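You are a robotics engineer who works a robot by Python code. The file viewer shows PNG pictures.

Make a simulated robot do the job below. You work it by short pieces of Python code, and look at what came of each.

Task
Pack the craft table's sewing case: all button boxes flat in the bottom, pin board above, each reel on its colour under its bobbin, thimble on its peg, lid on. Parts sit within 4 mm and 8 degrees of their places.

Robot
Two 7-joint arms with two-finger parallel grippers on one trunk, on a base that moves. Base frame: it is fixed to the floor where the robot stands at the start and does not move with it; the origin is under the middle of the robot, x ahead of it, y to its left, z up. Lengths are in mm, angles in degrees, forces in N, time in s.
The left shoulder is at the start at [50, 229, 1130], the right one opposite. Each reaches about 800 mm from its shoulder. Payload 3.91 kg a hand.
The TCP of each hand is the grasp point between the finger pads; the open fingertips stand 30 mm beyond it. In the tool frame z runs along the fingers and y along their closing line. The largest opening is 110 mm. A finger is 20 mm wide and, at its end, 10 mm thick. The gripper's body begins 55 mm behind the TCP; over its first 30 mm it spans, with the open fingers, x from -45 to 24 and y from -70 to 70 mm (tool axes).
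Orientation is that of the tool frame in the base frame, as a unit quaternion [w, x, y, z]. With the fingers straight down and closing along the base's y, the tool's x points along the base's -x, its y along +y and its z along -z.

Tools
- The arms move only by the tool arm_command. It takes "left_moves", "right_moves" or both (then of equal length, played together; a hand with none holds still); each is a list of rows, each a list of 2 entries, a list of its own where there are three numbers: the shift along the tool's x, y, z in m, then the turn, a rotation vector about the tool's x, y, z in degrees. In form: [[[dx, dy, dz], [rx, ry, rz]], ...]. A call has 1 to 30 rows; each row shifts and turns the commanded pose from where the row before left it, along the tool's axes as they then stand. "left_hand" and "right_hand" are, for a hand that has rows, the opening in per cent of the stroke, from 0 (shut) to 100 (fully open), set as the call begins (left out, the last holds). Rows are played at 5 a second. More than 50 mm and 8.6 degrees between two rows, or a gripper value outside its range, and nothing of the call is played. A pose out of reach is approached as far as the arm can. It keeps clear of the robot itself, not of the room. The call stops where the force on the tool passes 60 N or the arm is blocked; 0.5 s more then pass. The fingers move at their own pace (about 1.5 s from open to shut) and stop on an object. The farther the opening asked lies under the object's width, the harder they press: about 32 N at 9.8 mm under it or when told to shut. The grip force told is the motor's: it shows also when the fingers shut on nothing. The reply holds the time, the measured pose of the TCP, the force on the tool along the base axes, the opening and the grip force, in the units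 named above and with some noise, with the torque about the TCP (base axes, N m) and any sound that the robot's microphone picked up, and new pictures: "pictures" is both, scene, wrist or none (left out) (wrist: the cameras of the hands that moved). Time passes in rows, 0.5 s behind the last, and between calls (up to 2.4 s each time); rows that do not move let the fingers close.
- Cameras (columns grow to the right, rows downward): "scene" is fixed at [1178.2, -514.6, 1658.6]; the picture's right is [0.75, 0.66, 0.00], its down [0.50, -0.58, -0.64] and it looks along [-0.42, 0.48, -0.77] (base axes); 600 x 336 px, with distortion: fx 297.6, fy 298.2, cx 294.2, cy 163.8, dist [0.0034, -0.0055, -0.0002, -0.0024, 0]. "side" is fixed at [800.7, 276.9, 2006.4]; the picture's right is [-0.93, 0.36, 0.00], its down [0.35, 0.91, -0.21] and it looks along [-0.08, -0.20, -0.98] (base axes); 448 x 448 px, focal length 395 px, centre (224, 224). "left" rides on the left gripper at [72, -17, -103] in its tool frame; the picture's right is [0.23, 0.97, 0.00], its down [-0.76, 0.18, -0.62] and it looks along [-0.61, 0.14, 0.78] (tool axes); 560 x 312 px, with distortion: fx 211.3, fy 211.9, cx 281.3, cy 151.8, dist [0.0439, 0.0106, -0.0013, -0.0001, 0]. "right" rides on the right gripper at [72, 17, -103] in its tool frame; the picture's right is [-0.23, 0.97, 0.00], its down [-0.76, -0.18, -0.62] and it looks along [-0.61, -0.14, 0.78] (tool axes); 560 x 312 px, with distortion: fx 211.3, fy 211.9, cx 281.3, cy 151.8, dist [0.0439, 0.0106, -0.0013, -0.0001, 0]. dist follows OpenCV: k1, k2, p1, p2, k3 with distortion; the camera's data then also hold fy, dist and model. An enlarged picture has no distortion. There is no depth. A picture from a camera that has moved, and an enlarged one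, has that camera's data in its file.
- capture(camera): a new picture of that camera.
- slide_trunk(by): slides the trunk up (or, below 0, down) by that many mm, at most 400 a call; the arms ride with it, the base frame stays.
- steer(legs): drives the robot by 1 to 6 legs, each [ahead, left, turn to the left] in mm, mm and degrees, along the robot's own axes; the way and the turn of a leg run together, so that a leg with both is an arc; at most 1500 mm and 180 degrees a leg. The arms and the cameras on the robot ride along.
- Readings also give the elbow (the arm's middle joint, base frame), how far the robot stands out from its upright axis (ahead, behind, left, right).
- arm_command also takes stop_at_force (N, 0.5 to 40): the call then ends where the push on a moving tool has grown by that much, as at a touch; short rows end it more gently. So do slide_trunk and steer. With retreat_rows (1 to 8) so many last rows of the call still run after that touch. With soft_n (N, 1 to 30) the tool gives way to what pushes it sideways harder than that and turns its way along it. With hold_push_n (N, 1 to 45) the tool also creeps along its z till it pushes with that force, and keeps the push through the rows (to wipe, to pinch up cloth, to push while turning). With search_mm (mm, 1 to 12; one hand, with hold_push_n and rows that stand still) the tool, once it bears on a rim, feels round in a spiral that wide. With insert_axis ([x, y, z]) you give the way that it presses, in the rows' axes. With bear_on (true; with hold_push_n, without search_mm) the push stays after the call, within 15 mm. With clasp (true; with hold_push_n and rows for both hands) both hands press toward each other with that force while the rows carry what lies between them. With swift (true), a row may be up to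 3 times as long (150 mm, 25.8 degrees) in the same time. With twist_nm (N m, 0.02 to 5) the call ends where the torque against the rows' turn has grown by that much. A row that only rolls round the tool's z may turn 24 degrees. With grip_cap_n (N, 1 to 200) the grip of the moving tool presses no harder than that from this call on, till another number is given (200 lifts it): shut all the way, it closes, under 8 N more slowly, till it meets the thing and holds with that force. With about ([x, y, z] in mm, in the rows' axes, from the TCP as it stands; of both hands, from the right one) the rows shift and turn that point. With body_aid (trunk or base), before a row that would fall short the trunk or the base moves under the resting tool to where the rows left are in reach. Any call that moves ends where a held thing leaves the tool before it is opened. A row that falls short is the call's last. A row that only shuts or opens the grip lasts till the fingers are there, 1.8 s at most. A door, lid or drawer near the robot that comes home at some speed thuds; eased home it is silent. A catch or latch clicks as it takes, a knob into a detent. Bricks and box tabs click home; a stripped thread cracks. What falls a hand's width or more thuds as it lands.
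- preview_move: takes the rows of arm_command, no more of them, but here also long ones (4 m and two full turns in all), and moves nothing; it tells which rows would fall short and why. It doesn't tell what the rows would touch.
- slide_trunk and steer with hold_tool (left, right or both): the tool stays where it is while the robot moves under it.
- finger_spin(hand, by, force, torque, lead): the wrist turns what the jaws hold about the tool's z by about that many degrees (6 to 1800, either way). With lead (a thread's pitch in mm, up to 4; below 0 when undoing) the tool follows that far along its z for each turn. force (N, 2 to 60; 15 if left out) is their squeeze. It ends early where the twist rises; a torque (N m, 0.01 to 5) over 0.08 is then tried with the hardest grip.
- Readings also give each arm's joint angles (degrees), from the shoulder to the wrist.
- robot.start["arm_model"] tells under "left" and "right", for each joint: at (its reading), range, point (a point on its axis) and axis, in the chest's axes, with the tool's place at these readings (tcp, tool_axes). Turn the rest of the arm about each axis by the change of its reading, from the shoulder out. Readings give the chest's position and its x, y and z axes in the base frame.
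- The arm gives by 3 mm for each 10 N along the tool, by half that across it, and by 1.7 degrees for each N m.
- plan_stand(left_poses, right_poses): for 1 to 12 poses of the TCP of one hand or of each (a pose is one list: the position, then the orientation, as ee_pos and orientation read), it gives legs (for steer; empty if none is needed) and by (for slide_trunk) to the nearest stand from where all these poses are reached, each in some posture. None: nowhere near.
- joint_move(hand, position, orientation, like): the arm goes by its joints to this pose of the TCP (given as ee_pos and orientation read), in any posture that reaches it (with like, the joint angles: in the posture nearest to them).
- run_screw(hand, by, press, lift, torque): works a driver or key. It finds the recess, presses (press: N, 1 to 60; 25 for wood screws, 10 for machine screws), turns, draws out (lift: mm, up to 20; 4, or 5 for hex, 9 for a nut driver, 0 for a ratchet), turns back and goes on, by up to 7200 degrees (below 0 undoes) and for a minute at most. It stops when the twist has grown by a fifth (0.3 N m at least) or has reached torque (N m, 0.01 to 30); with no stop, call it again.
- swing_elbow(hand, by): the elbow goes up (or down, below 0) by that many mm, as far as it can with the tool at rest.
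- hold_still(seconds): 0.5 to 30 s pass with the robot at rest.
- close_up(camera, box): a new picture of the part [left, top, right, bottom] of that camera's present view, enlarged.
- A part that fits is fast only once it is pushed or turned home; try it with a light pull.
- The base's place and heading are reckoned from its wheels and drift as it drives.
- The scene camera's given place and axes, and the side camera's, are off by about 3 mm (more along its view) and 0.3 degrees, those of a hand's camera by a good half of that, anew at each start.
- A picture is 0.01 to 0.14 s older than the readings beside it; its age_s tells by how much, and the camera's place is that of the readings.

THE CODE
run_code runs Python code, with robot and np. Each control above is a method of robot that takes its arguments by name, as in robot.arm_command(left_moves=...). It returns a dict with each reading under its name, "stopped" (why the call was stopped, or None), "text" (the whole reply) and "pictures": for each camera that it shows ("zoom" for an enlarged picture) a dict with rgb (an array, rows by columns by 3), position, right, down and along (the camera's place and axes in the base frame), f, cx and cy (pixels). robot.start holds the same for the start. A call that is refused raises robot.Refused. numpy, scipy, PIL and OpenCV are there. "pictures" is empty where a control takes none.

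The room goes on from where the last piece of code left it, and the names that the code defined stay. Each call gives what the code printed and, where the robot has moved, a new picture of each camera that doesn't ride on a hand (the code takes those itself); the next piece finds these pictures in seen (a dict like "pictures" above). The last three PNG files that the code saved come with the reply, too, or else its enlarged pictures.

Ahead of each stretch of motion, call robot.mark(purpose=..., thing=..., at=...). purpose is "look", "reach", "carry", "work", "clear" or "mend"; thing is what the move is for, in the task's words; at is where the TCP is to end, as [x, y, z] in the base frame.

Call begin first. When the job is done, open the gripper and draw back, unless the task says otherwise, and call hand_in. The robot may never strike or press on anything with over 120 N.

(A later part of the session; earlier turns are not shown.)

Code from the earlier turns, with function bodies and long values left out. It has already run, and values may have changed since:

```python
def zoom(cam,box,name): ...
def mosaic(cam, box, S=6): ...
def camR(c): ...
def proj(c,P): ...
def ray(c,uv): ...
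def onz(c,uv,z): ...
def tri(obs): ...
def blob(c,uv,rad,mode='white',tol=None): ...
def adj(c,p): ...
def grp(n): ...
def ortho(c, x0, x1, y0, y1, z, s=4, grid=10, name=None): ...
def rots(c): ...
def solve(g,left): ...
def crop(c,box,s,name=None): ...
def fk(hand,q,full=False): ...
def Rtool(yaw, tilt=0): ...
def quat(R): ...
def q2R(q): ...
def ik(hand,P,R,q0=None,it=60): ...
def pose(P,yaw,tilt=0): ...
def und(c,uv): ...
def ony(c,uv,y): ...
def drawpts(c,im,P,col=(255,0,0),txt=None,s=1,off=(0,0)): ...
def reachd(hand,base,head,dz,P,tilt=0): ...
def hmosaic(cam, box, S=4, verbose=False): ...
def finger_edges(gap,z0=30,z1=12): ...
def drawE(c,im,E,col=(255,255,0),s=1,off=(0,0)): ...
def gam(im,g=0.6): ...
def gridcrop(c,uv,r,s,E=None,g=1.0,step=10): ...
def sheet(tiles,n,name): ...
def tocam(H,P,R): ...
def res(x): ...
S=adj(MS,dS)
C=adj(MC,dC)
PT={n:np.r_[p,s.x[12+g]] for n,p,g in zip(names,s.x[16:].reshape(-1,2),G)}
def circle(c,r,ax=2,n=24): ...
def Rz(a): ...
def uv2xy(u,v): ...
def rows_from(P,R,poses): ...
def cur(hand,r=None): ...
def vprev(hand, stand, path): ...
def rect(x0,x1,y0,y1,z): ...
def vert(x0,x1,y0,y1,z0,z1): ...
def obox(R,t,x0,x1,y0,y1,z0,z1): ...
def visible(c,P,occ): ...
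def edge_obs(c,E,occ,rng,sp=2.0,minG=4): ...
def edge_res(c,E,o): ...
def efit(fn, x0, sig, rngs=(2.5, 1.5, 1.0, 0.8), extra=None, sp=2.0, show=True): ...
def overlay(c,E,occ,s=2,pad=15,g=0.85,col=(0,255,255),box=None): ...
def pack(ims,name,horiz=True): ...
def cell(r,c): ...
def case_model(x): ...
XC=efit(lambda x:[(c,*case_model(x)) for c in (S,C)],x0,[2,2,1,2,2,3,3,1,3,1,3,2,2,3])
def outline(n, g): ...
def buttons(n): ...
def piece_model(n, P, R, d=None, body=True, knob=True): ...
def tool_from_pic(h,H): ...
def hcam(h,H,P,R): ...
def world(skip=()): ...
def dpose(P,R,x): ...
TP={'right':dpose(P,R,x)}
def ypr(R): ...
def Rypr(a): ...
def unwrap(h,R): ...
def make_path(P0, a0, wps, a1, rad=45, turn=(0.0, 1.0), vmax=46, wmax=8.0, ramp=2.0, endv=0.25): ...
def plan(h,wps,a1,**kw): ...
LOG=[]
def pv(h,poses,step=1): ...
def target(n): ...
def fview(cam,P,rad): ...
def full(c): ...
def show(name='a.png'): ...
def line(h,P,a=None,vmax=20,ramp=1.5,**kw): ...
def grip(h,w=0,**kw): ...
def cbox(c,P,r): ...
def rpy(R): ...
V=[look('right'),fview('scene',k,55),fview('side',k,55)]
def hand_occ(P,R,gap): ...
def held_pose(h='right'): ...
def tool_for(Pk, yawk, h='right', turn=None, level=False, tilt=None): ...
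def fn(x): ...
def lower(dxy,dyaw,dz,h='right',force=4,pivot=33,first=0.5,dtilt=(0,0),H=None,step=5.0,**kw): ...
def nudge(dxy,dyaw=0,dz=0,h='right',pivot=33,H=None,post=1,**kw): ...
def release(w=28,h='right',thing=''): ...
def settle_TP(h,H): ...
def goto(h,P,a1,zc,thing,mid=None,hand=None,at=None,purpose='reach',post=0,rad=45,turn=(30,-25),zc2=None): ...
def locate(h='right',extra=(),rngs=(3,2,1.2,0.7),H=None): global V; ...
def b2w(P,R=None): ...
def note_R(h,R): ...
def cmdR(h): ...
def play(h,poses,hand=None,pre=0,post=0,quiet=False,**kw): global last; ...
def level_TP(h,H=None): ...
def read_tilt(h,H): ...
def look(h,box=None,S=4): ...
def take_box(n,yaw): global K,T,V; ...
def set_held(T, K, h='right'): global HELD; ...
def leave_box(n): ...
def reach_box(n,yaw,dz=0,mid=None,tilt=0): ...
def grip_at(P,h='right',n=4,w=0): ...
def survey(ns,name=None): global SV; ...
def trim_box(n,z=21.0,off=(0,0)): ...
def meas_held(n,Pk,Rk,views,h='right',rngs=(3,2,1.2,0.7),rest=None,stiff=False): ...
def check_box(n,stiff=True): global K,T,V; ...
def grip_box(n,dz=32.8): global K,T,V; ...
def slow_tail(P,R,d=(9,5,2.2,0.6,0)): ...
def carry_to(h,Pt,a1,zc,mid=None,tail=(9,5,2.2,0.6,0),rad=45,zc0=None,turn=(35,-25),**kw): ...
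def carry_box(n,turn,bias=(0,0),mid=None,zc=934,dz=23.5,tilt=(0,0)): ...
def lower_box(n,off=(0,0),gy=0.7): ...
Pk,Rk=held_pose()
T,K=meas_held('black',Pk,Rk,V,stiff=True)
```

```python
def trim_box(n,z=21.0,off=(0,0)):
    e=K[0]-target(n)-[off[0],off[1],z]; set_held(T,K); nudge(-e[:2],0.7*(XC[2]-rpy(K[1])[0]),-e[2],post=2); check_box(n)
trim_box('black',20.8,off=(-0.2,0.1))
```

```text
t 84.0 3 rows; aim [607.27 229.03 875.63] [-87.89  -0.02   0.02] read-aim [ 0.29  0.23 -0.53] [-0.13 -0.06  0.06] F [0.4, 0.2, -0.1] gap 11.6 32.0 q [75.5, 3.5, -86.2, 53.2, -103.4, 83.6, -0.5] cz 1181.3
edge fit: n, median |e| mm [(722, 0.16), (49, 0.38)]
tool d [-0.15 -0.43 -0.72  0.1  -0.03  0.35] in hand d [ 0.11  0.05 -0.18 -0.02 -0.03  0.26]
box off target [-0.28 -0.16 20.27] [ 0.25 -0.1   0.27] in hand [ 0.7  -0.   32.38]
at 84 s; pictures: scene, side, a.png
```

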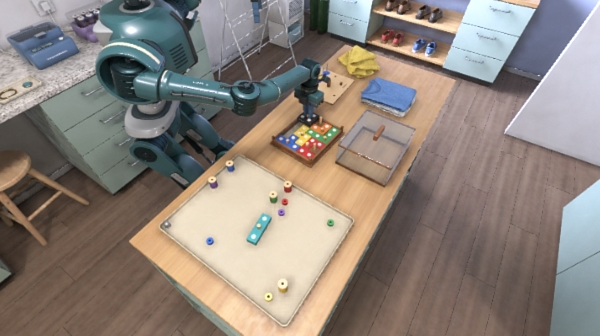

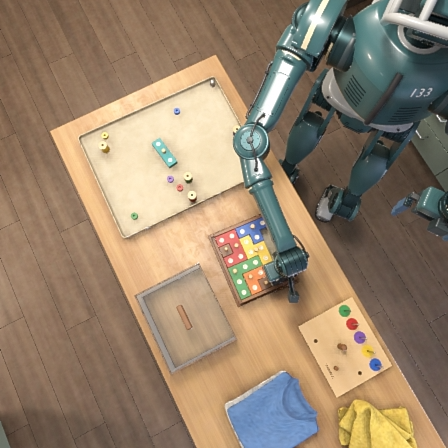

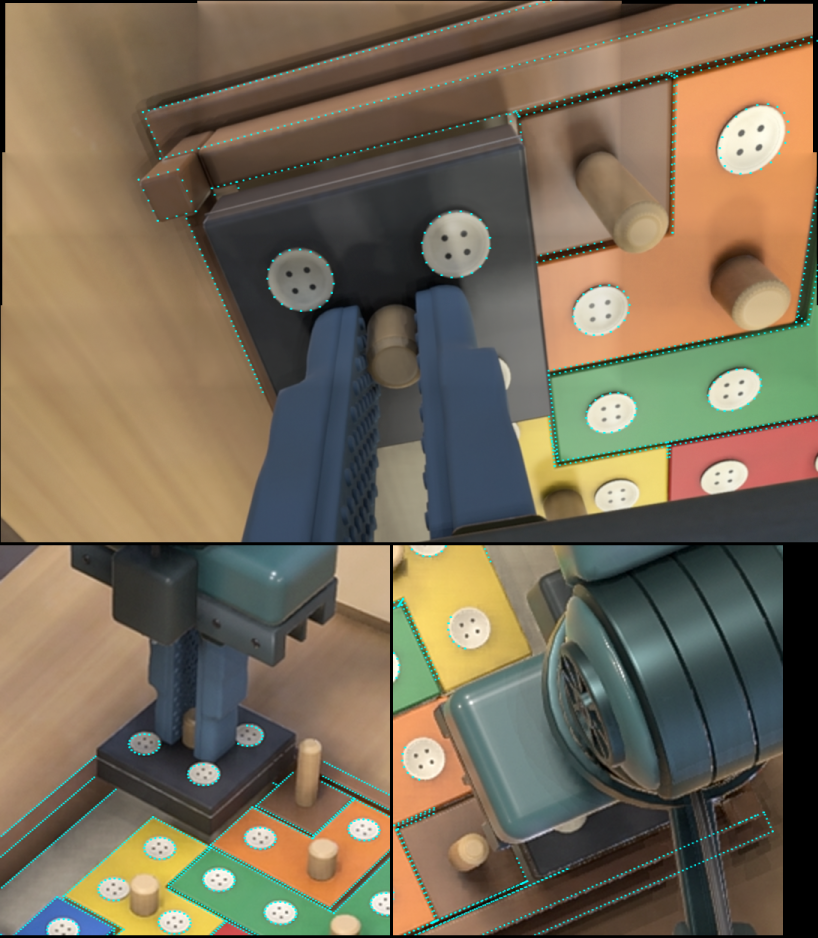

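```python
def lower_box(n,off=(0,0),gy=0.7):
    e=K[0]-target(n)-[off[0],off[1],0]; set_held(T,K)
    return lower(-e[:2],gy*(XC[2]-rpy(K[1])[0]),e[2]+0.1)
lower_box('black',off=(-0.2,0.2)); check_box('black')
```

```text
t 85.8 7 rows; aim [607.2  229.02 854.55] [-88.07  -0.02   0.06] read-aim [ 0.26 -0.16 -1.05] [ 0.05 -0.14 -0.05] F [-0.3, 0.2, -0.7] gap 11.6 31.7 q [73.8, 2.6, -87.0, 50.9, -104.2, 81.5, -1.5] cz 1181.2
edge fit: n, median |e| mm [(641, 0.17), (48, 0.29)]
tool d [ 0.15  0.02  0.24  0.13 -0.01  0.28] in hand d [ 0.07  0.04 -0.17 -0.01 -0.03  0.32]
box off target [-0.01  0.36  0.32] [ 0.04 -0.14  0.37] in hand [ 0.78  0.04 32.2 ]
at 86 s; pictures: scene, side, a.png
```

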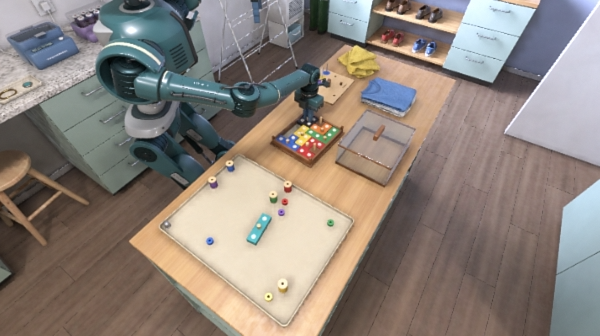

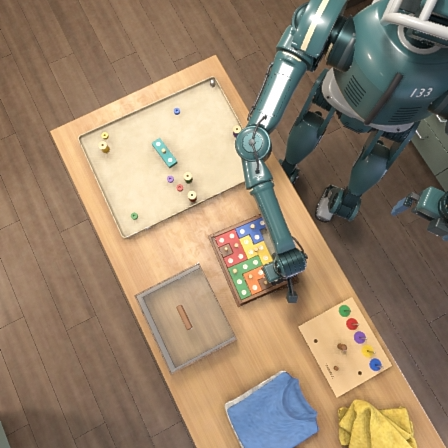

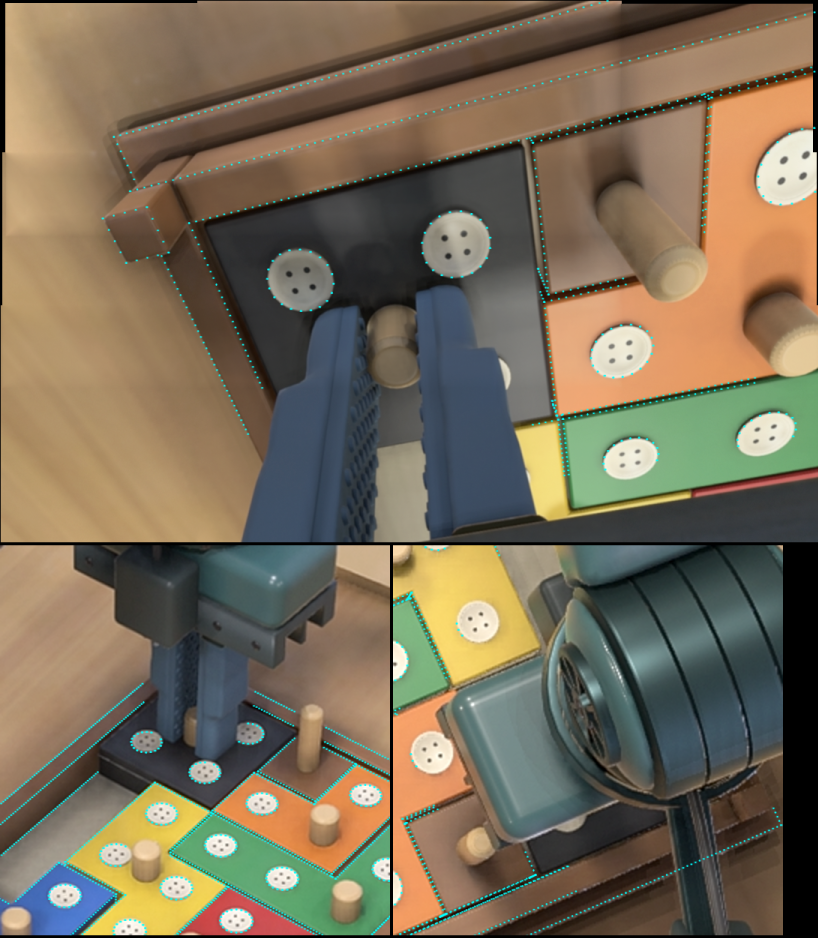

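```python
leave_box('black'); reach_box('teal',3,dz=-0.5); survey(['orange','red','green','yellow','blue','black'])
```

```text
18 every row is in reach
t 90.5 18 rows; aim [ 803.74 -252.34  852.16] [ 3. -0.  0.] read-aim [-0.94 -0.68  0.44] [-0.23 -0.   -0.23] F [0.7, 0.0, 0.5] gap 27.2 0.0 q [65.5, 81.7, -87.9, 91.2, -94.2, 68.0, -131.0] cz 1185.2
edge fit: n, median |e| mm [(212, 0.07)]
tool d [-1.5  -1.21  1.32  0.01  0.02 -0.14] [0.13 0.11 0.23 0.1  0.1  0.11]
off [-1.5  -1.2   0.82]
edge fit: n, median |e| mm [(703, 0.06), (1871, 0.08)]
case moved [-0.02  0.13 -0.  ] z 0.43335475024713116
orange off [-0.99  0.01] 0.08
red off [0.01 0.34] -0.0
green off [0.48 0.35] 0.12
yellow off [1.08 0.26] 0.18
blue off [-0.47 -0.37] 0.35
black off [-0.41  1.13] -0.23
at 91 s; pictures: scene, side, a.png
```

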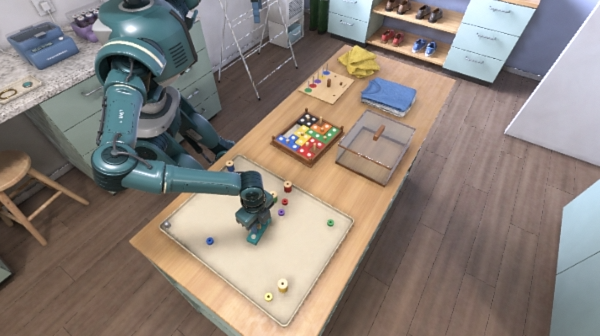

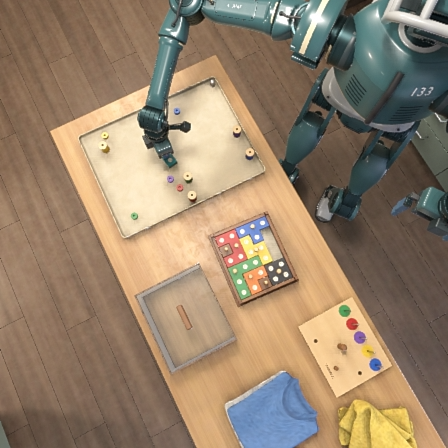

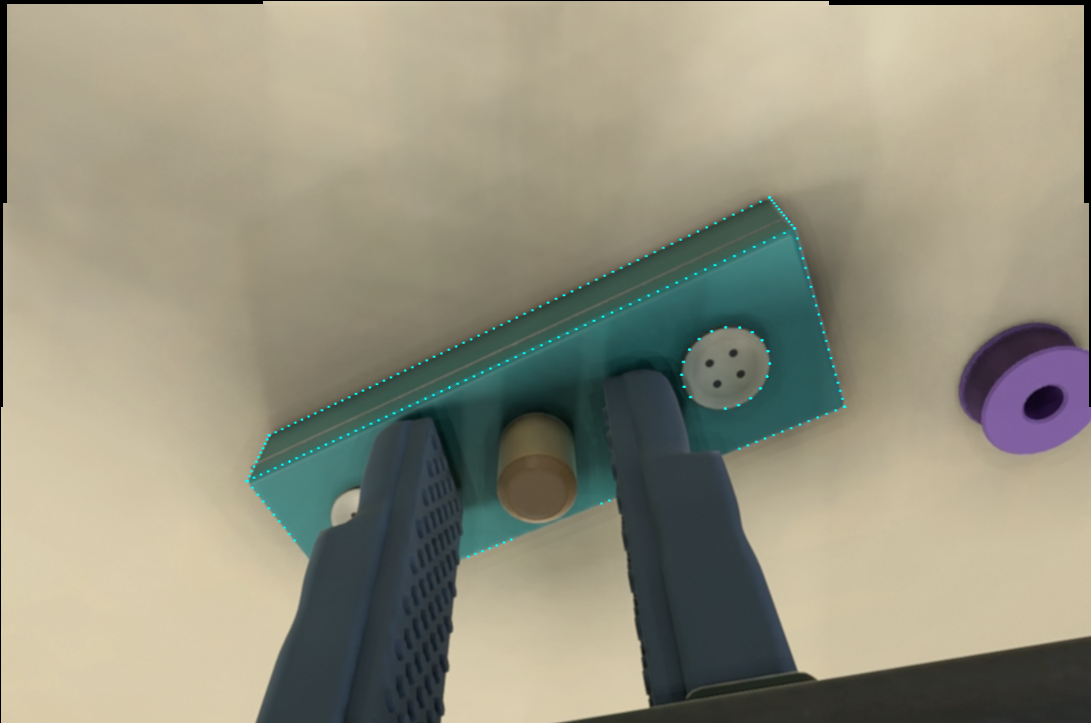

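```python
grip_box('teal',33.3); set_held(T,K); carry_box('teal',-13,bias=(0,0),dz=23.5); check_box('teal',False)
```

```text
t 91.4 4 rows; aim [ 803.74 -252.34  852.96] [ 2.99 -0.03  0.  ] read-aim [-0.65  0.22  0.04] [-0.22  0.02 -0.23] F [0.3, 0.7, 0.5] gap 11.9 31.7 q [65.5, 81.5, -87.9, 91.0, -94.3, 68.1, -130.8] cz 1185.2
edge fit: n, median |e| mm [(228, 0.08), (221, 0.1)]
tool d [-0.9   0.61  0.26 -0.12  0.01 -0.08] in hand d [-0.77 -0.02  0.26 -0.11 -0.   -0.26]
box [-0.13  0.56  0.  ] [15.5   0.02 -0.  ] in hand [-0.79 -0.02 33.56]
20 every row is in reach
t 95.7 20 rows; aim [591.91 143.77 880.53] [-10.09  -0.     0.  ] read-aim [ 1.37  1.49 -1.33] [0.23 0.1  0.12] F [0.4, 0.1, -1.7] gap 11.9 31.9 q [75.5, 21.3, -89.6, 83.2, -103.1, 83.5, -65.9] cz 1183.4
edge fit: n, median |e| mm [(1264, 0.15), (259, 0.22)]
tool d [ 1.38  0.39 -1.27  0.08 -0.07  0.21] in hand d [ 0.33  0.07 -0.45 -0.31 -0.35 -0.12]
box off target [-0.09  0.27 23.88] [ 0.43 -0.48  0.29] in hand [-0.47  0.05 33.11]
at 96 s; pictures: scene, side, a.png
```

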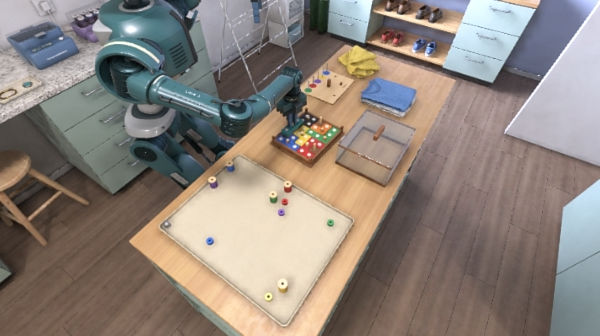

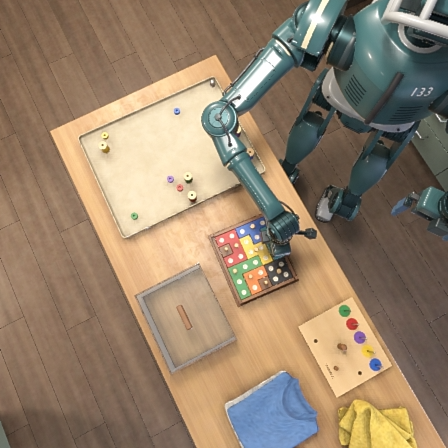

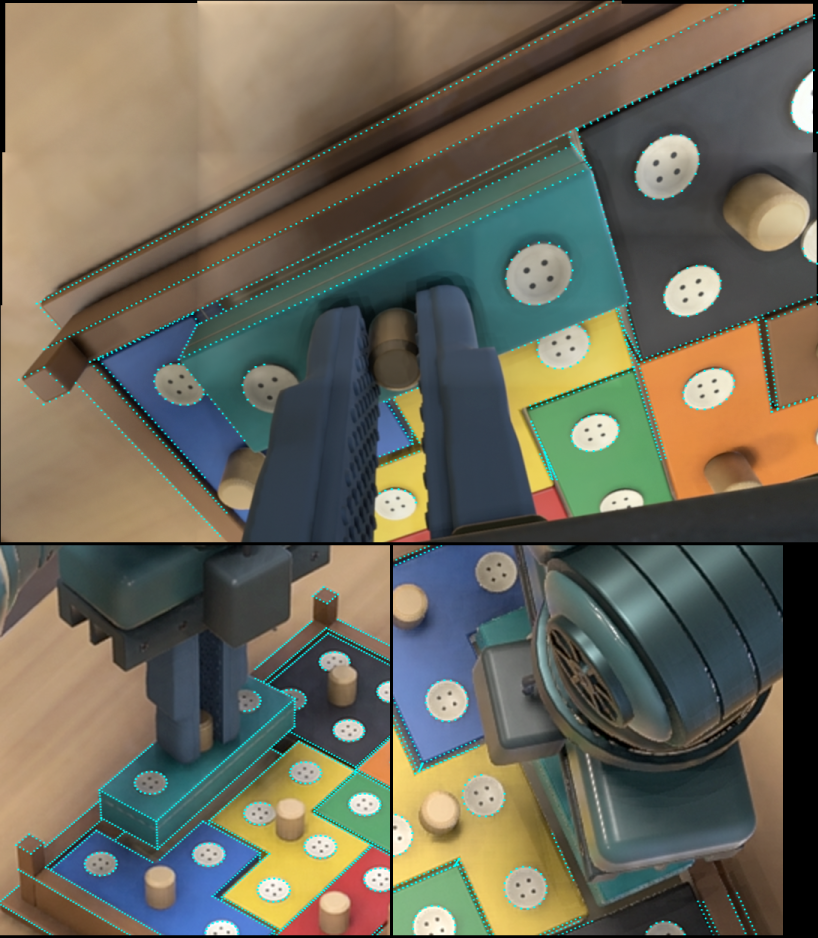

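```python
lower_box('teal',off=(0.0,0.3),gy=0.6); check_box('teal')
```

```text
t 97.3 7 rows; aim [593.41 144.23 855.28] [-10.3    0.02   0.03] read-aim [-1.32  1.13  0.02] [-0.12  0.1  -0.02] F [0.1, 0.7, 1.4] gap 11.9 31.7 q [73.4, 20.3, -90.8, 81.0, -104.6, 81.2, -66.0] cz 1183.4
edge fit: n, median |e| mm [(916, 0.19), (28, 0.14)]
tool d [-0.76  1.25  0.32 -0.02 -0.05 -0.11] in hand d [-0.09 -0.08 -0.06  0.05 -0.    0.25]
box off target [-0.66  1.43  0.28] [-0.19 -0.52  0.21] in hand [-0.56 -0.03 33.05]
at 97 s; pictures: scene, side, a.png
```

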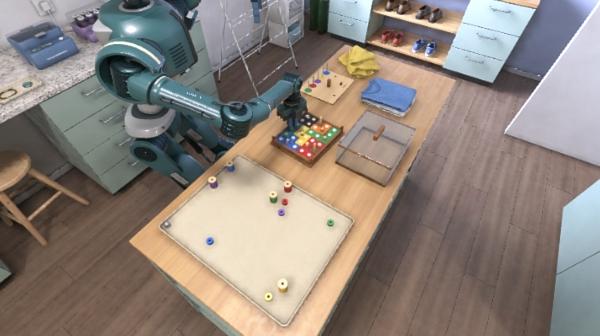

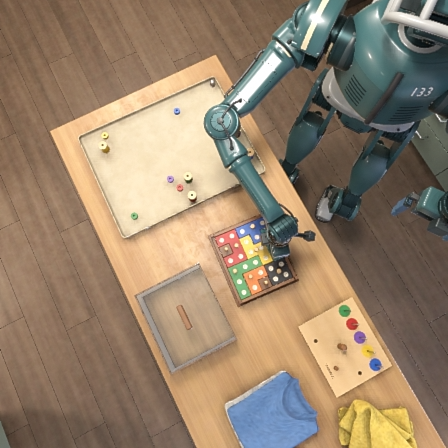

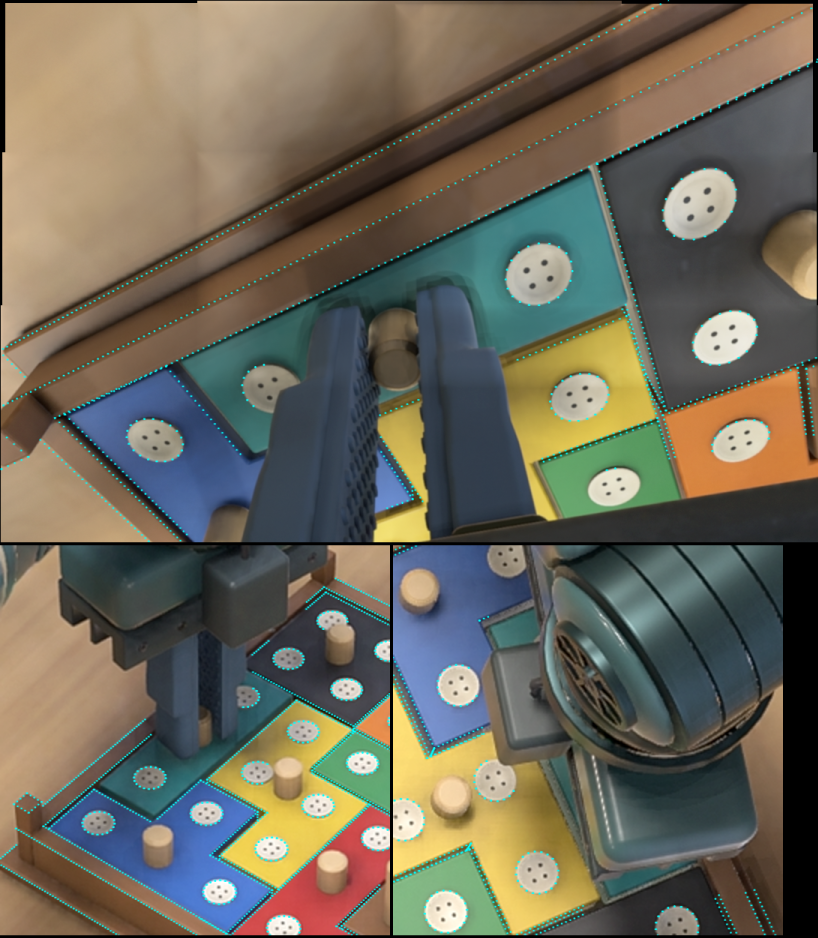

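```python
def sil(c,a,b,r,r2=None):
    a,b=np.array(a,float),np.array(b,float); r2=r if r2 is None else r2; ax=(b-a)/np.linalg.norm(b-a); v=c['position']-a; v=v-ax*(v@ax); d=np.linalg.norm(v); v/=d; w=np.cross(ax,v)
    s=r/d; return [(a+r*n,b+r2*n) for n in (s*v+np.sqrt(1-s*s)*w,s*v-np.sqrt(1-s*s)*w)]
def cyl_occ(R,t,p,r,z0,z1):
    return [obox(R@Rz(a),t+R@np.r_[p[:2],0],-r*0.96,r*0.96,-r*0.27,r*0.27,z0,z1) for a in range(0,180,30)]
COL=['green','red','purple','yellow','blue']
BD=dict(hx=93.,hy=110.,th=6.,rh=6.,rd=17.,px=-51.,py=43.,rp=2.5,hp=55.,kx=12.,ky=-6.,rk=9.,hk=40.,tx=55.,ty=39.,rt=6.,ht=13.)
def pinxy(i,d=None): d=d or BD; return np.array([d['px'],(i-2)*d['py'],0.])
def board_model(c,P,R,d=None,pins=True):
    # origin: middle of the top face
    d=d or BD; E=rect(-d['hx'],d['hx'],-d['hy'],d['hy'],0)
    for p in (cell(0,4),cell(2,0)): E+=list(circle(p,d['rh'],2,16))
    for i in range(5): E+=list(circle(pinxy(i),d['rd'],2,32))
    E=[(R@np.array(a)+P,R@np.array(b)+P) for a,b in E]; occ=[obox(R,P,-d['hx'],d['hx'],-d['hy'],d['hy'],-d['th'],0)]
    for p,r,h in [(pinxy(i),d['rp'],d['hp']) for i in range(5)]+[(np.array([d['kx'],d['ky'],0]),d['rk'],d['hk']),(np.array([d['tx'],d['ty'],0]),d['rt'],d['ht'])]:
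        if pins: E+=sil(c,P+R@(p+[0,0,1]),P+R@(p+[0,0,h-3]),r)
        occ+=cyl_occ(R,P,p,r,0,h)
    return np.array(E,float),occ
keys=['hx','hy','rh','rd','px','py','rp','kx','ky','rk','tx','ty','rt']
def fn(x):
    d=dict(BD,**dict(zip(keys,x[4:]))); return [(c,*board_model(c,x[:3],Rz(x[3]),d)) for c in (S,C)]
x=efit(fn,[505.5,499.6,805,6.8]+[BD[k] for k in keys],[2,2,2,1]+[2]*len(keys),rngs=(3,2,1.2,0.8),sp=1.5); BD.update(zip(keys,x[4:].tolist())); BP=(x[:3].copy(),Rz(x[3])); print(x[:4],{k:round(v,2) for k,v in BD.items()})
def tipz(p,r,uv):
    zs=np.arange(5,70,0.1); u=proj(C,BP[0]+(np.c_[np.tile(p[:2],(len(zs),1)),zs])@BP[1].T); return zs[np.linalg.norm(u-uv,axis=1).argmin()]
pack([overlay(*fn(x)[0],s=1.6),overlay(*fn(x)[1],s=3,pad=25)],'a.png');
```

```text
edge fit: n, median |e| mm [(1228, 0.05), (1230, 0.12)]
[504.68 499.33 804.86   6.9 ] {'hx': 94.53, 'hy': 110.58, 'th': 6.0, 'rh': 5.66, 'rd': 17.91, 'px': -51.0, 'py': 43.0, 'rp': 2.68, 'hp': 55.0, 'kx': 12.68, 'ky': -4.55, 'rk': 8.88, 'hk': 40.0, 'tx': 55.82, 'ty': 39.92, 'rt': 5.87, 'ht': 13.0}
at 97 s; pictures: none, as the robot has not moved
```

View /workdir/runs/start0/a.png

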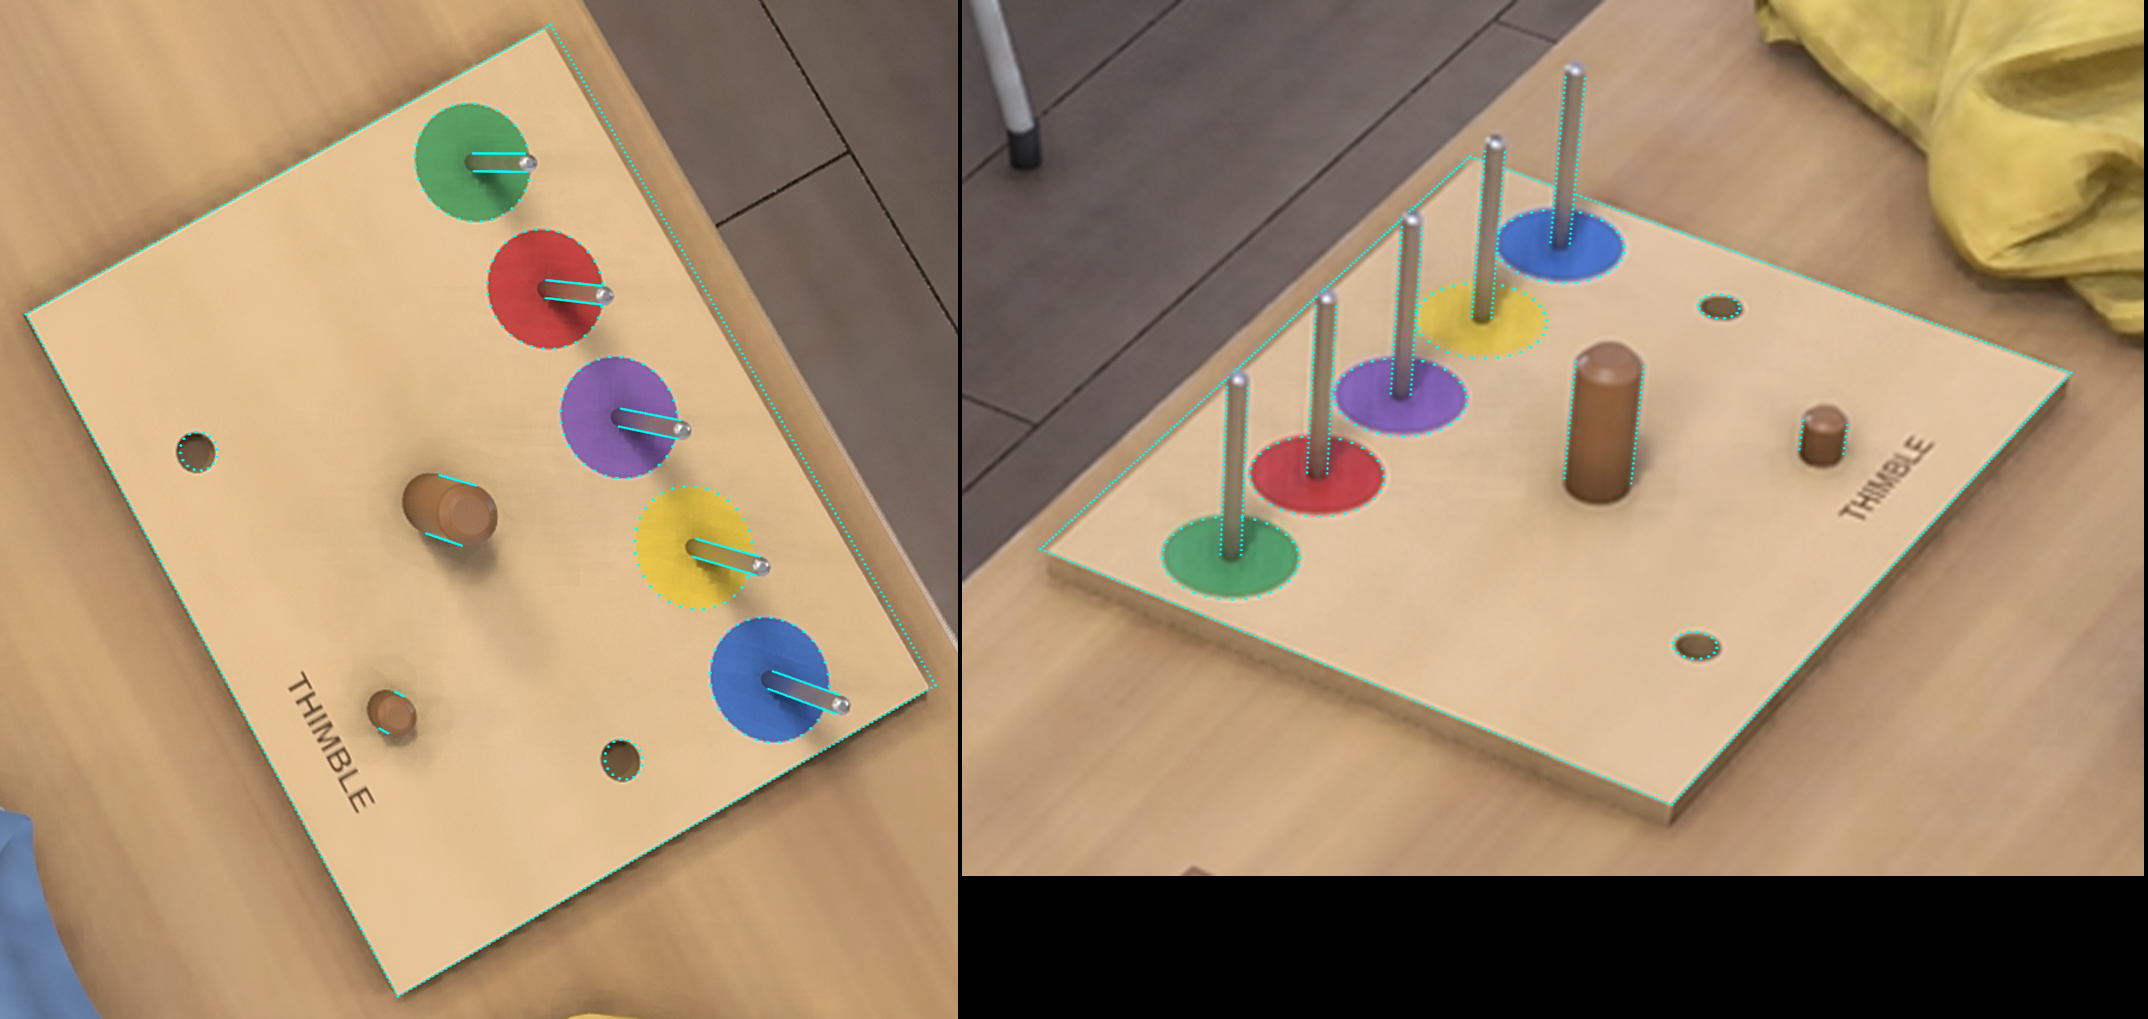

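```python
BD.update(hx=93.5,px=-52.,kx=11.7,tx=54.8,rh=6.)
x=efit(fn,[505.7,499.45,804.86,6.9]+[BD[k] for k in keys],[2,2,2,1]+[1]*len(keys),rngs=(1.0,0.8,0.6),sp=1.5); BD.update(zip(keys,x[4:].tolist())); BP=(x[:3].copy(),Rz(x[3])); print(x[:4],{k:round(v,2) for k,v in BD.items()})
im1=overlay(*fn(x)[0],s=1.3)
RD=dict(r=13.,rh=3.6,h=37.,rb=12.2); BB=dict(r=10.5,rh=3.5,h=10.6,rb=8.)
def spool_model(c,P,R,d,bottom=True,hole=True):
    # origin: middle of the top face
    E=list(circle((0,0,0),d['r'],2,40))+(list(circle((0,0,0),d['rh'],2,16)) if hole else [])+(list(circle((0,0,-d['h']),d['r'],2,40)) if bottom else [])
    E=np.array(E)@R.T+P
    v=(c['position']-P)@R; v=v[:2]/np.linalg.norm(v[:2])
    if bottom:
        m=np.ones(len(E),bool); mid=((E[-40:].mean(1)-P)@R)[:,:2]; m[-40:]=(mid@v)>0.15*d['r']; E=E[m]
    return E,cyl_occ(R,P,np.zeros(3),d['r'],-d['h']+0.3,-0.3)
SP={}
for pre,d in (('r_',RD),('b_',BB)):
    ns=[pre+c for c in COL]
    def fn2(x):
        dd=dict(d,r=x[0],rh=x[1],h=x[2]); o=[]
        for c in (S,C):
            Es=[]
            for i,n in enumerate(ns):
                P=np.array([x[4+2*i],x[5+2*i],x[3]]); e,_=spool_model(c,P,np.eye(3),dd,False); v=c['position']-PT[n]; a=np.arctan2(v[1],v[0])+np.linspace(-1.2,1.2,16); q=P+np.c_[dd['r']*np.cos(a),dd['r']*np.sin(a),np.full(16,-dd['h'])]
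                Es+=[e,np.stack([q[:-1],q[1:]],1)]
            o.append((c,np.concatenate(Es),[]))
        return o
    x=efit(fn2,np.r_[d['r'],d['rh'],d['h'],PT[ns[0]][2],np.ravel([PT[n][:2] for n in ns])],[1]*14,rngs=(1.5,1,0.7),sp=1.5); print(pre,x)
    d.update(r=x[0],rh=x[1],h=x[2])
    for i,n in enumerate(ns): SP[n]=np.array([x[4+2*i],x[5+2*i],x[3]])
th=tri([(S,np.array((821,93))*1980/1902),(C,(98.5,1004))])[0]; print('thimble top',th, 'base',onz(C,(109.5,1022),802.7),onz(S,np.array((822,111))*1980/1902,802.7))
def thimble_model(c,P,R=np.eye(3),r=9.,r0=9.8,h=19.,H=23.,rt=4.5):
    # origin: middle of the open bottom
    return np.array([(R@a+P,R@b+P) for a,b in list(circle((0,0,H),rt,2,16))+list(circle((0,0,h),r-0.3,2,30))+list(circle((0,0,0.5),r0,2,30))]+sil(c,P+R@[0,0,2],P+R@[0,0,h],r))
tb=np.r_[th[:2],802.7]
ims=[]
for c in (S,C):
    im=gridcrop(c,proj(c,tb+[0,0,10]),45,6,None,0.8,0); u=proj(c,tb+[0,0,10]); drawE(c,im,thimble_model(c,tb),(0,255,255),6,(int(u[0])-45,int(u[1])-45)); ims.append(im)
pack([im1,pack(ims,None,False),ortho(S,545,625,-470,-390,810.5,s=8,grid=10)],'a.png');
```

```text
edge fit: n, median |e| mm [(1244, 0.05), (1217, 0.08)]
[505.71 499.44 804.87   6.91] {'hx': 93.48, 'hy': 110.58, 'th': 6.0, 'rh': 5.98, 'rd': 17.91, 'px': -52.0, 'py': 43.0, 'rp': 2.68, 'hp': 55.0, 'kx': 11.63, 'ky': -4.51, 'rk': 8.88, 'hk': 40.0, 'tx': 54.79, 'ty': 39.94, 'rt': 5.86, 'ht': 13.0}
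edge fit: n, median |e| mm [(355, 0.11), (355, 0.11)]
r_ [  13.32    3.58   33.04  839.61  760.97 -142.98  769.37  -79.97  560.8  -235.38  978.73 -334.91  550.52 -147.72]
edge fit: n, median |e| mm [(355, 0.1), (355, 0.07)]
b_ [  10.44    3.46   10.51  813.33  959.77  -88.68  796.57 -125.34  815.28 -163.25  966.41 -379.01  717.69 -379.14]
thimble top [ 572.07 -431.96  823.38] base [ 571.26 -432.    802.7 ] [ 571.24 -433.52  802.7 ]
at 97 s; pictures: a.png
```

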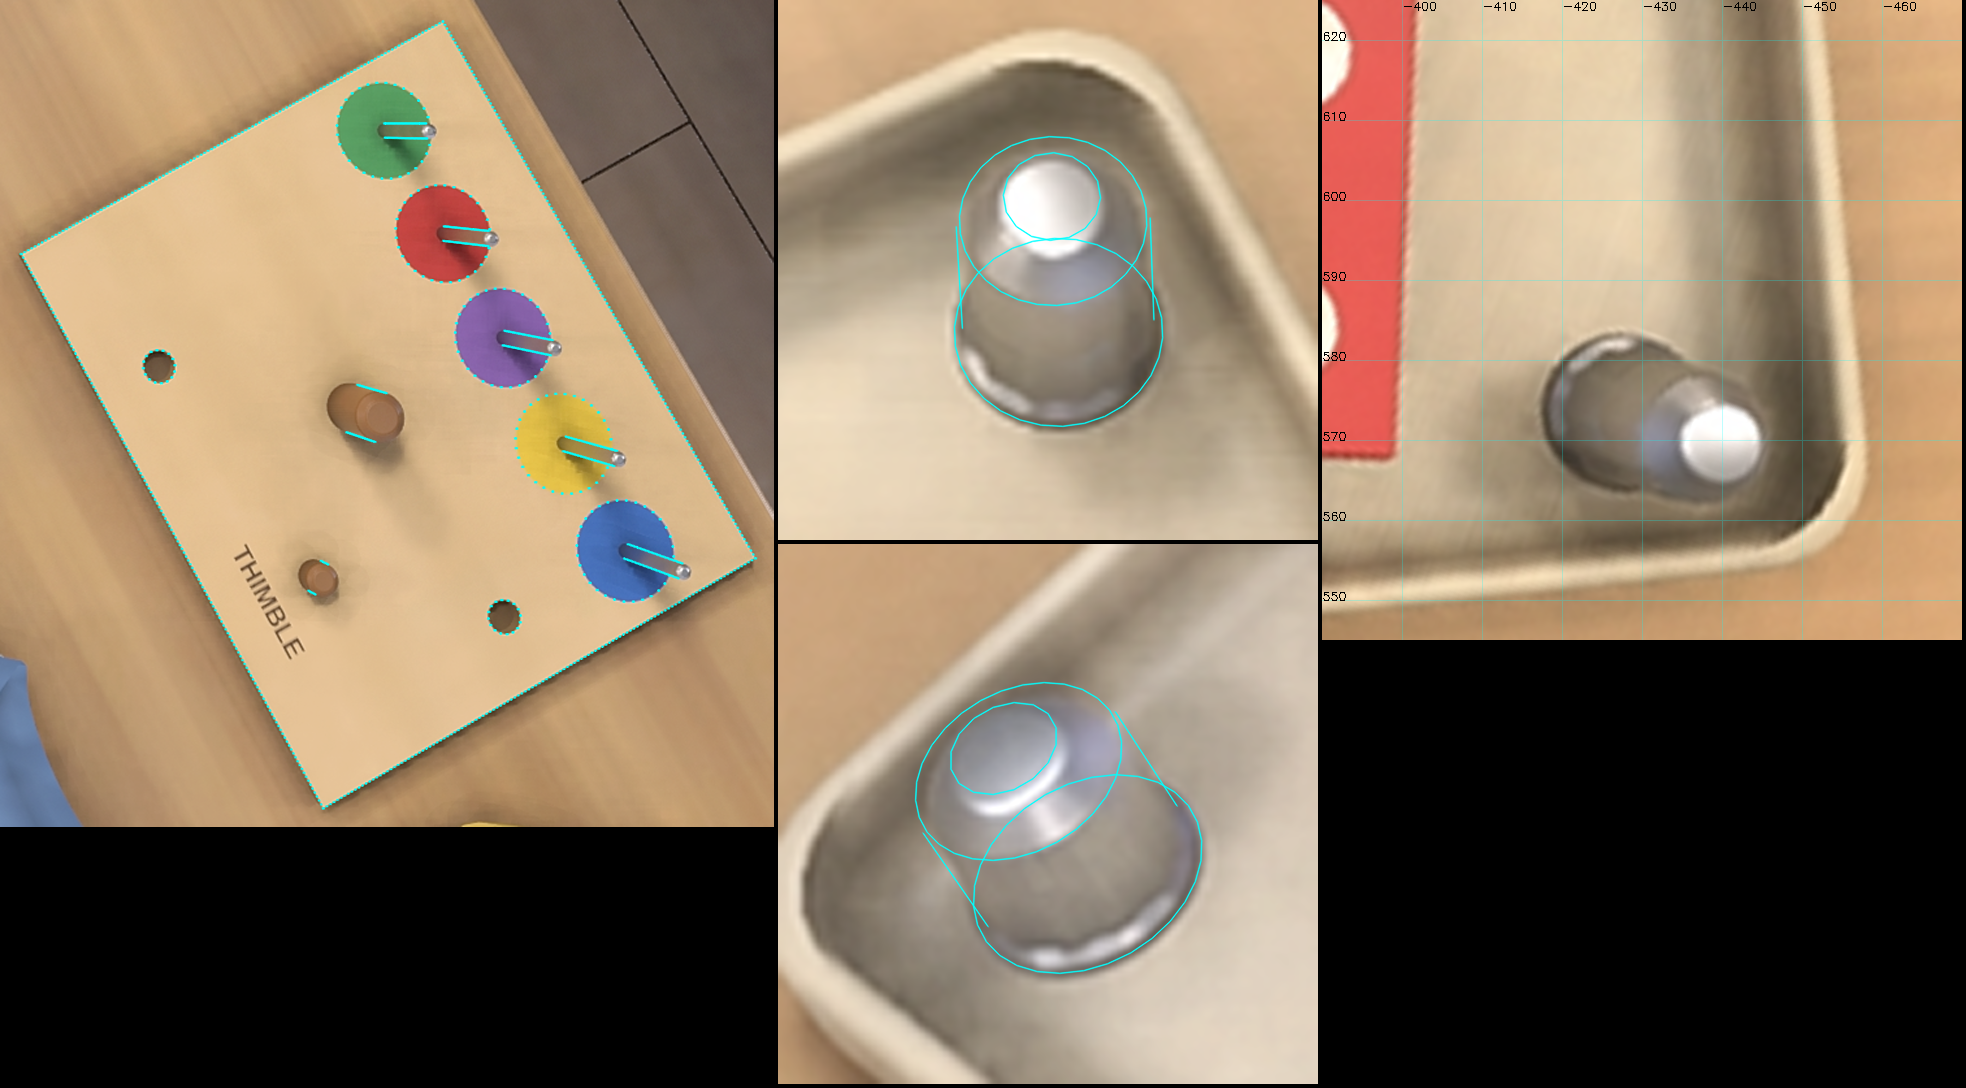

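View /workdir/runs/start0/a.png

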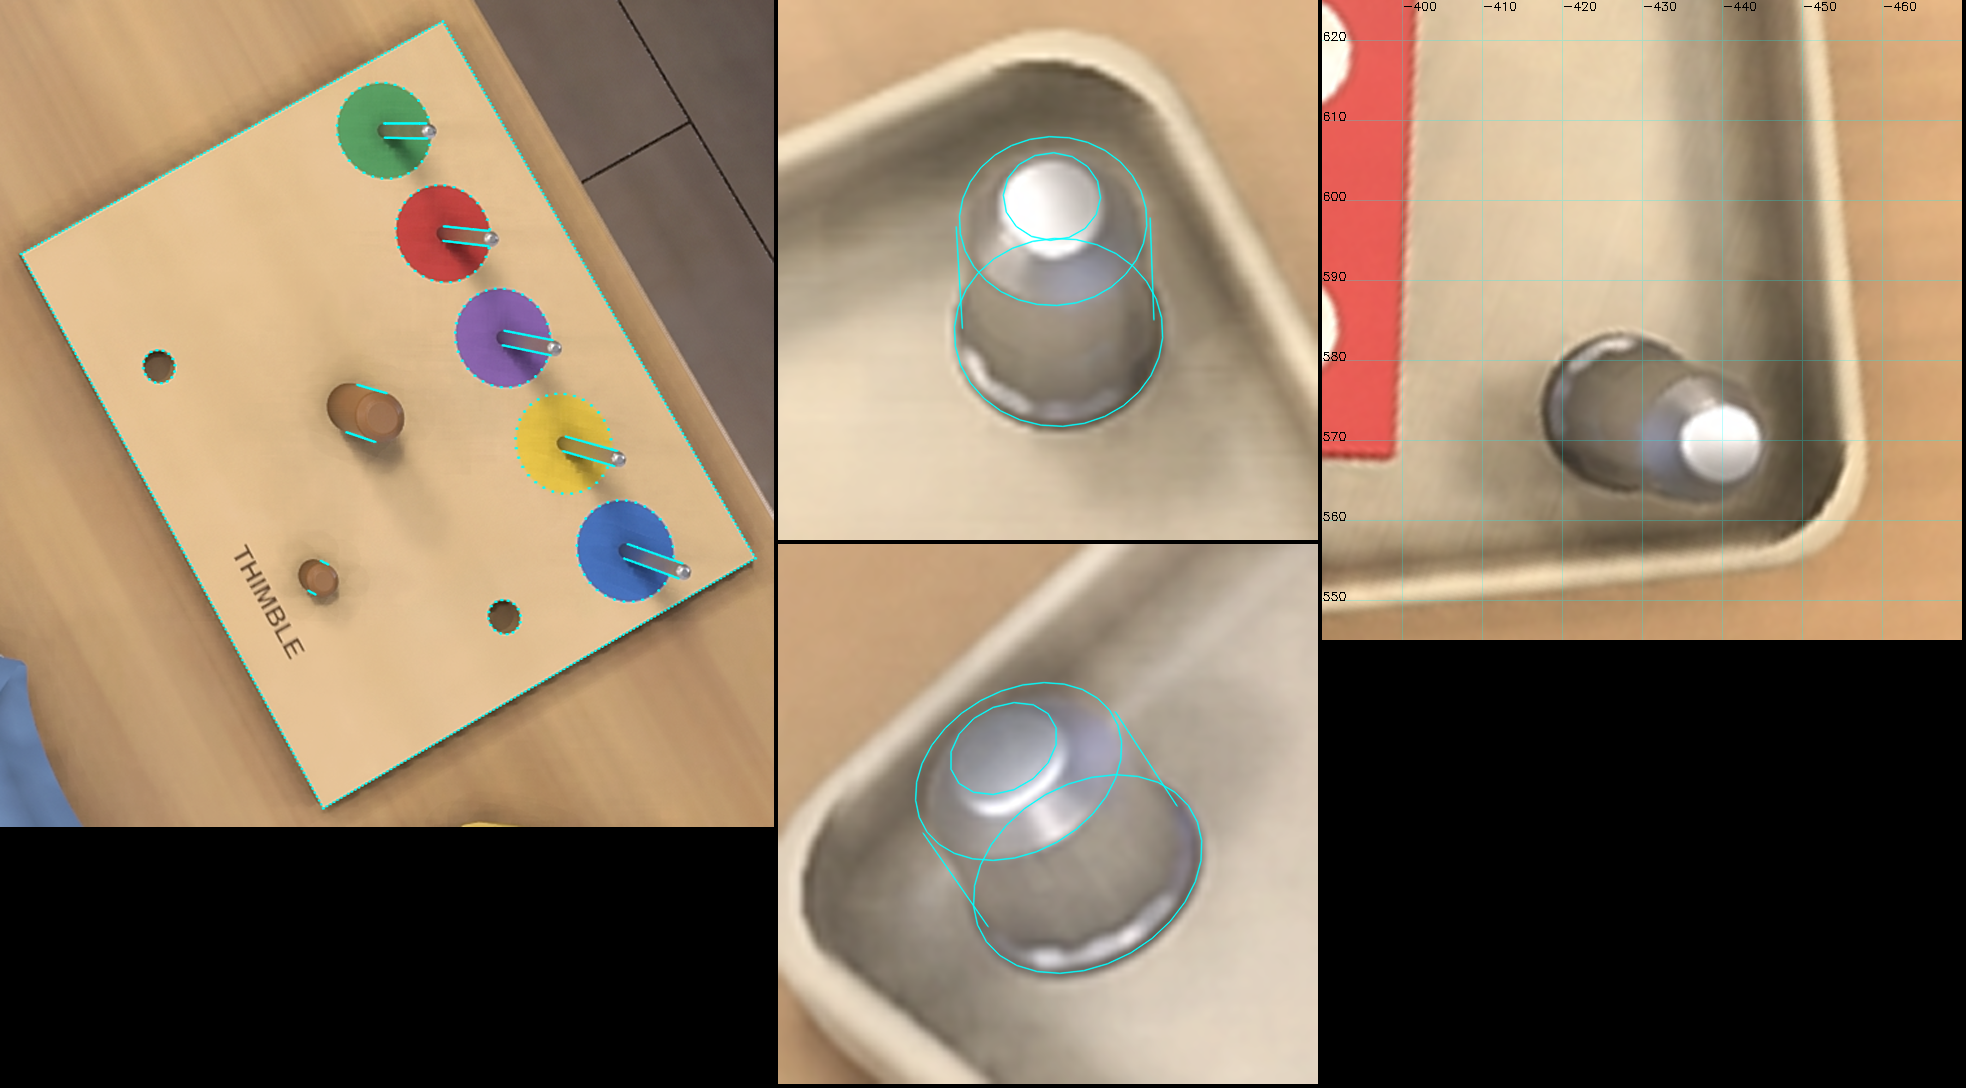

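```python
RD['h']=36.9; BD.update(rp=2.6,rk=8.9)
rs=[r for h,tp,r in LOG if r['t']>31]
Pl=np.mean([r['left_ee_pos'] for r in rs],0); print(Pl,np.std([r['left_ee_pos'] for r in rs],0))
for r in rs[-14:]: note_R('left',q2R(r['left_orientation']))
TP['left']=(b2w(np.mean([r['left_ee_pos'] for r in rs[-10:]],0)),cmdR('left')); print(TP['left'][0],ypr(TP['left'][1]))
ZB=XC[10]+6   # top of the board in the case
BT=(np.array([XC[0],XC[1],ZB]),Rz(XC[2]))
kb=np.array([BD['kx'],BD['ky'],26.]); aL=(28,16,0); GL=BP[0]+BP[1]@kb-12*Rypr(aL)[:,2]; aL2=(28-4.57,16,0); GL2=BT[0]+BT[1]@kb-12*Rypr(aL2)[:,2]
print(GL,GL2)
print(pv('left',[(GL+[-40,-40,150],Rypr(aL)),(GL+[0,0,50],Rypr(aL)),(GL,Rypr(aL)),(GL+[0,0,80],Rypr(aL)),(GL2+[0,0,40],Rypr(aL2)),(GL2,Rypr(aL2))]))
def pinW(i): return BT[0]+BT[1]@pinxy(i)
for i,c in enumerate(COL):
    for pre in ('r_','b_'):
        p=SP[pre+c]; far=p[0]>900; y=(-25 if c=='yellow' else 0) if far else -60; t=14 if far else 0; z=850 if pre=='r_' else 834
        R1=Rypr((y,t,0)); R2=Rypr((-75,t,0)); q=pinW(i)
        ps=[(np.array([680,-30,945]),Rypr((-70,0,0))),(np.r_[p[:2]+([25,0] if p[0]<600 else 0),z+45],R1),(np.r_[p[:2],z],R1),(np.r_[p[:2],z+25],R1),(np.array([680,-60,950]),R2),(np.r_[q[:2],z+115],R2),(np.r_[q[:2],z+43],R2)]
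        print(pre+c,q,pv('right',ps)[:150])
```

```text
[ 336.5   256.89 1194.03] [0.35 0.09 0.28]
[ 331.21  255.99 1192.08] [41.58 -0.11  0.04]
[514.88 494.81 842.41] [669.91 158.33 883.31]
left hand would fall short: row 5, 6 (row 5: the arm would meet the other arm; short by 104.0 mm and 1.0 degrees; the last pose is in reach with the trunk moved by -150.0 mm; with body_aid the robot looks for a place from which the rows are in reach)
r_green [612.69  75.62 845.77] every row is in reach
b_green [612.69  75.62 845.77] every row is in reach
r_red [610.93 118.59 845.77] every row is in reach
b_red [610.93 118.59 845.77] every row is in reach
r_purple [609.18 161.55 845.77] right hand would fall short: row 4 (row 4: joint 4 at its end (1 is at the shoulder); short by 5.0 mm and 0.0 degrees; another posture of the arm reac
b_purple [609.18 161.55 845.77] every row is in reach
r_yellow [607.43 204.52 845.77] every row is in reach
b_yellow [607.43 204.52 845.77] every row is in reach
r_blue [605.68 247.48 845.77] every row is in reach
b_blue [605.68 247.48 845.77] every row is in reach
at 97 s; pictures: scene, side
```

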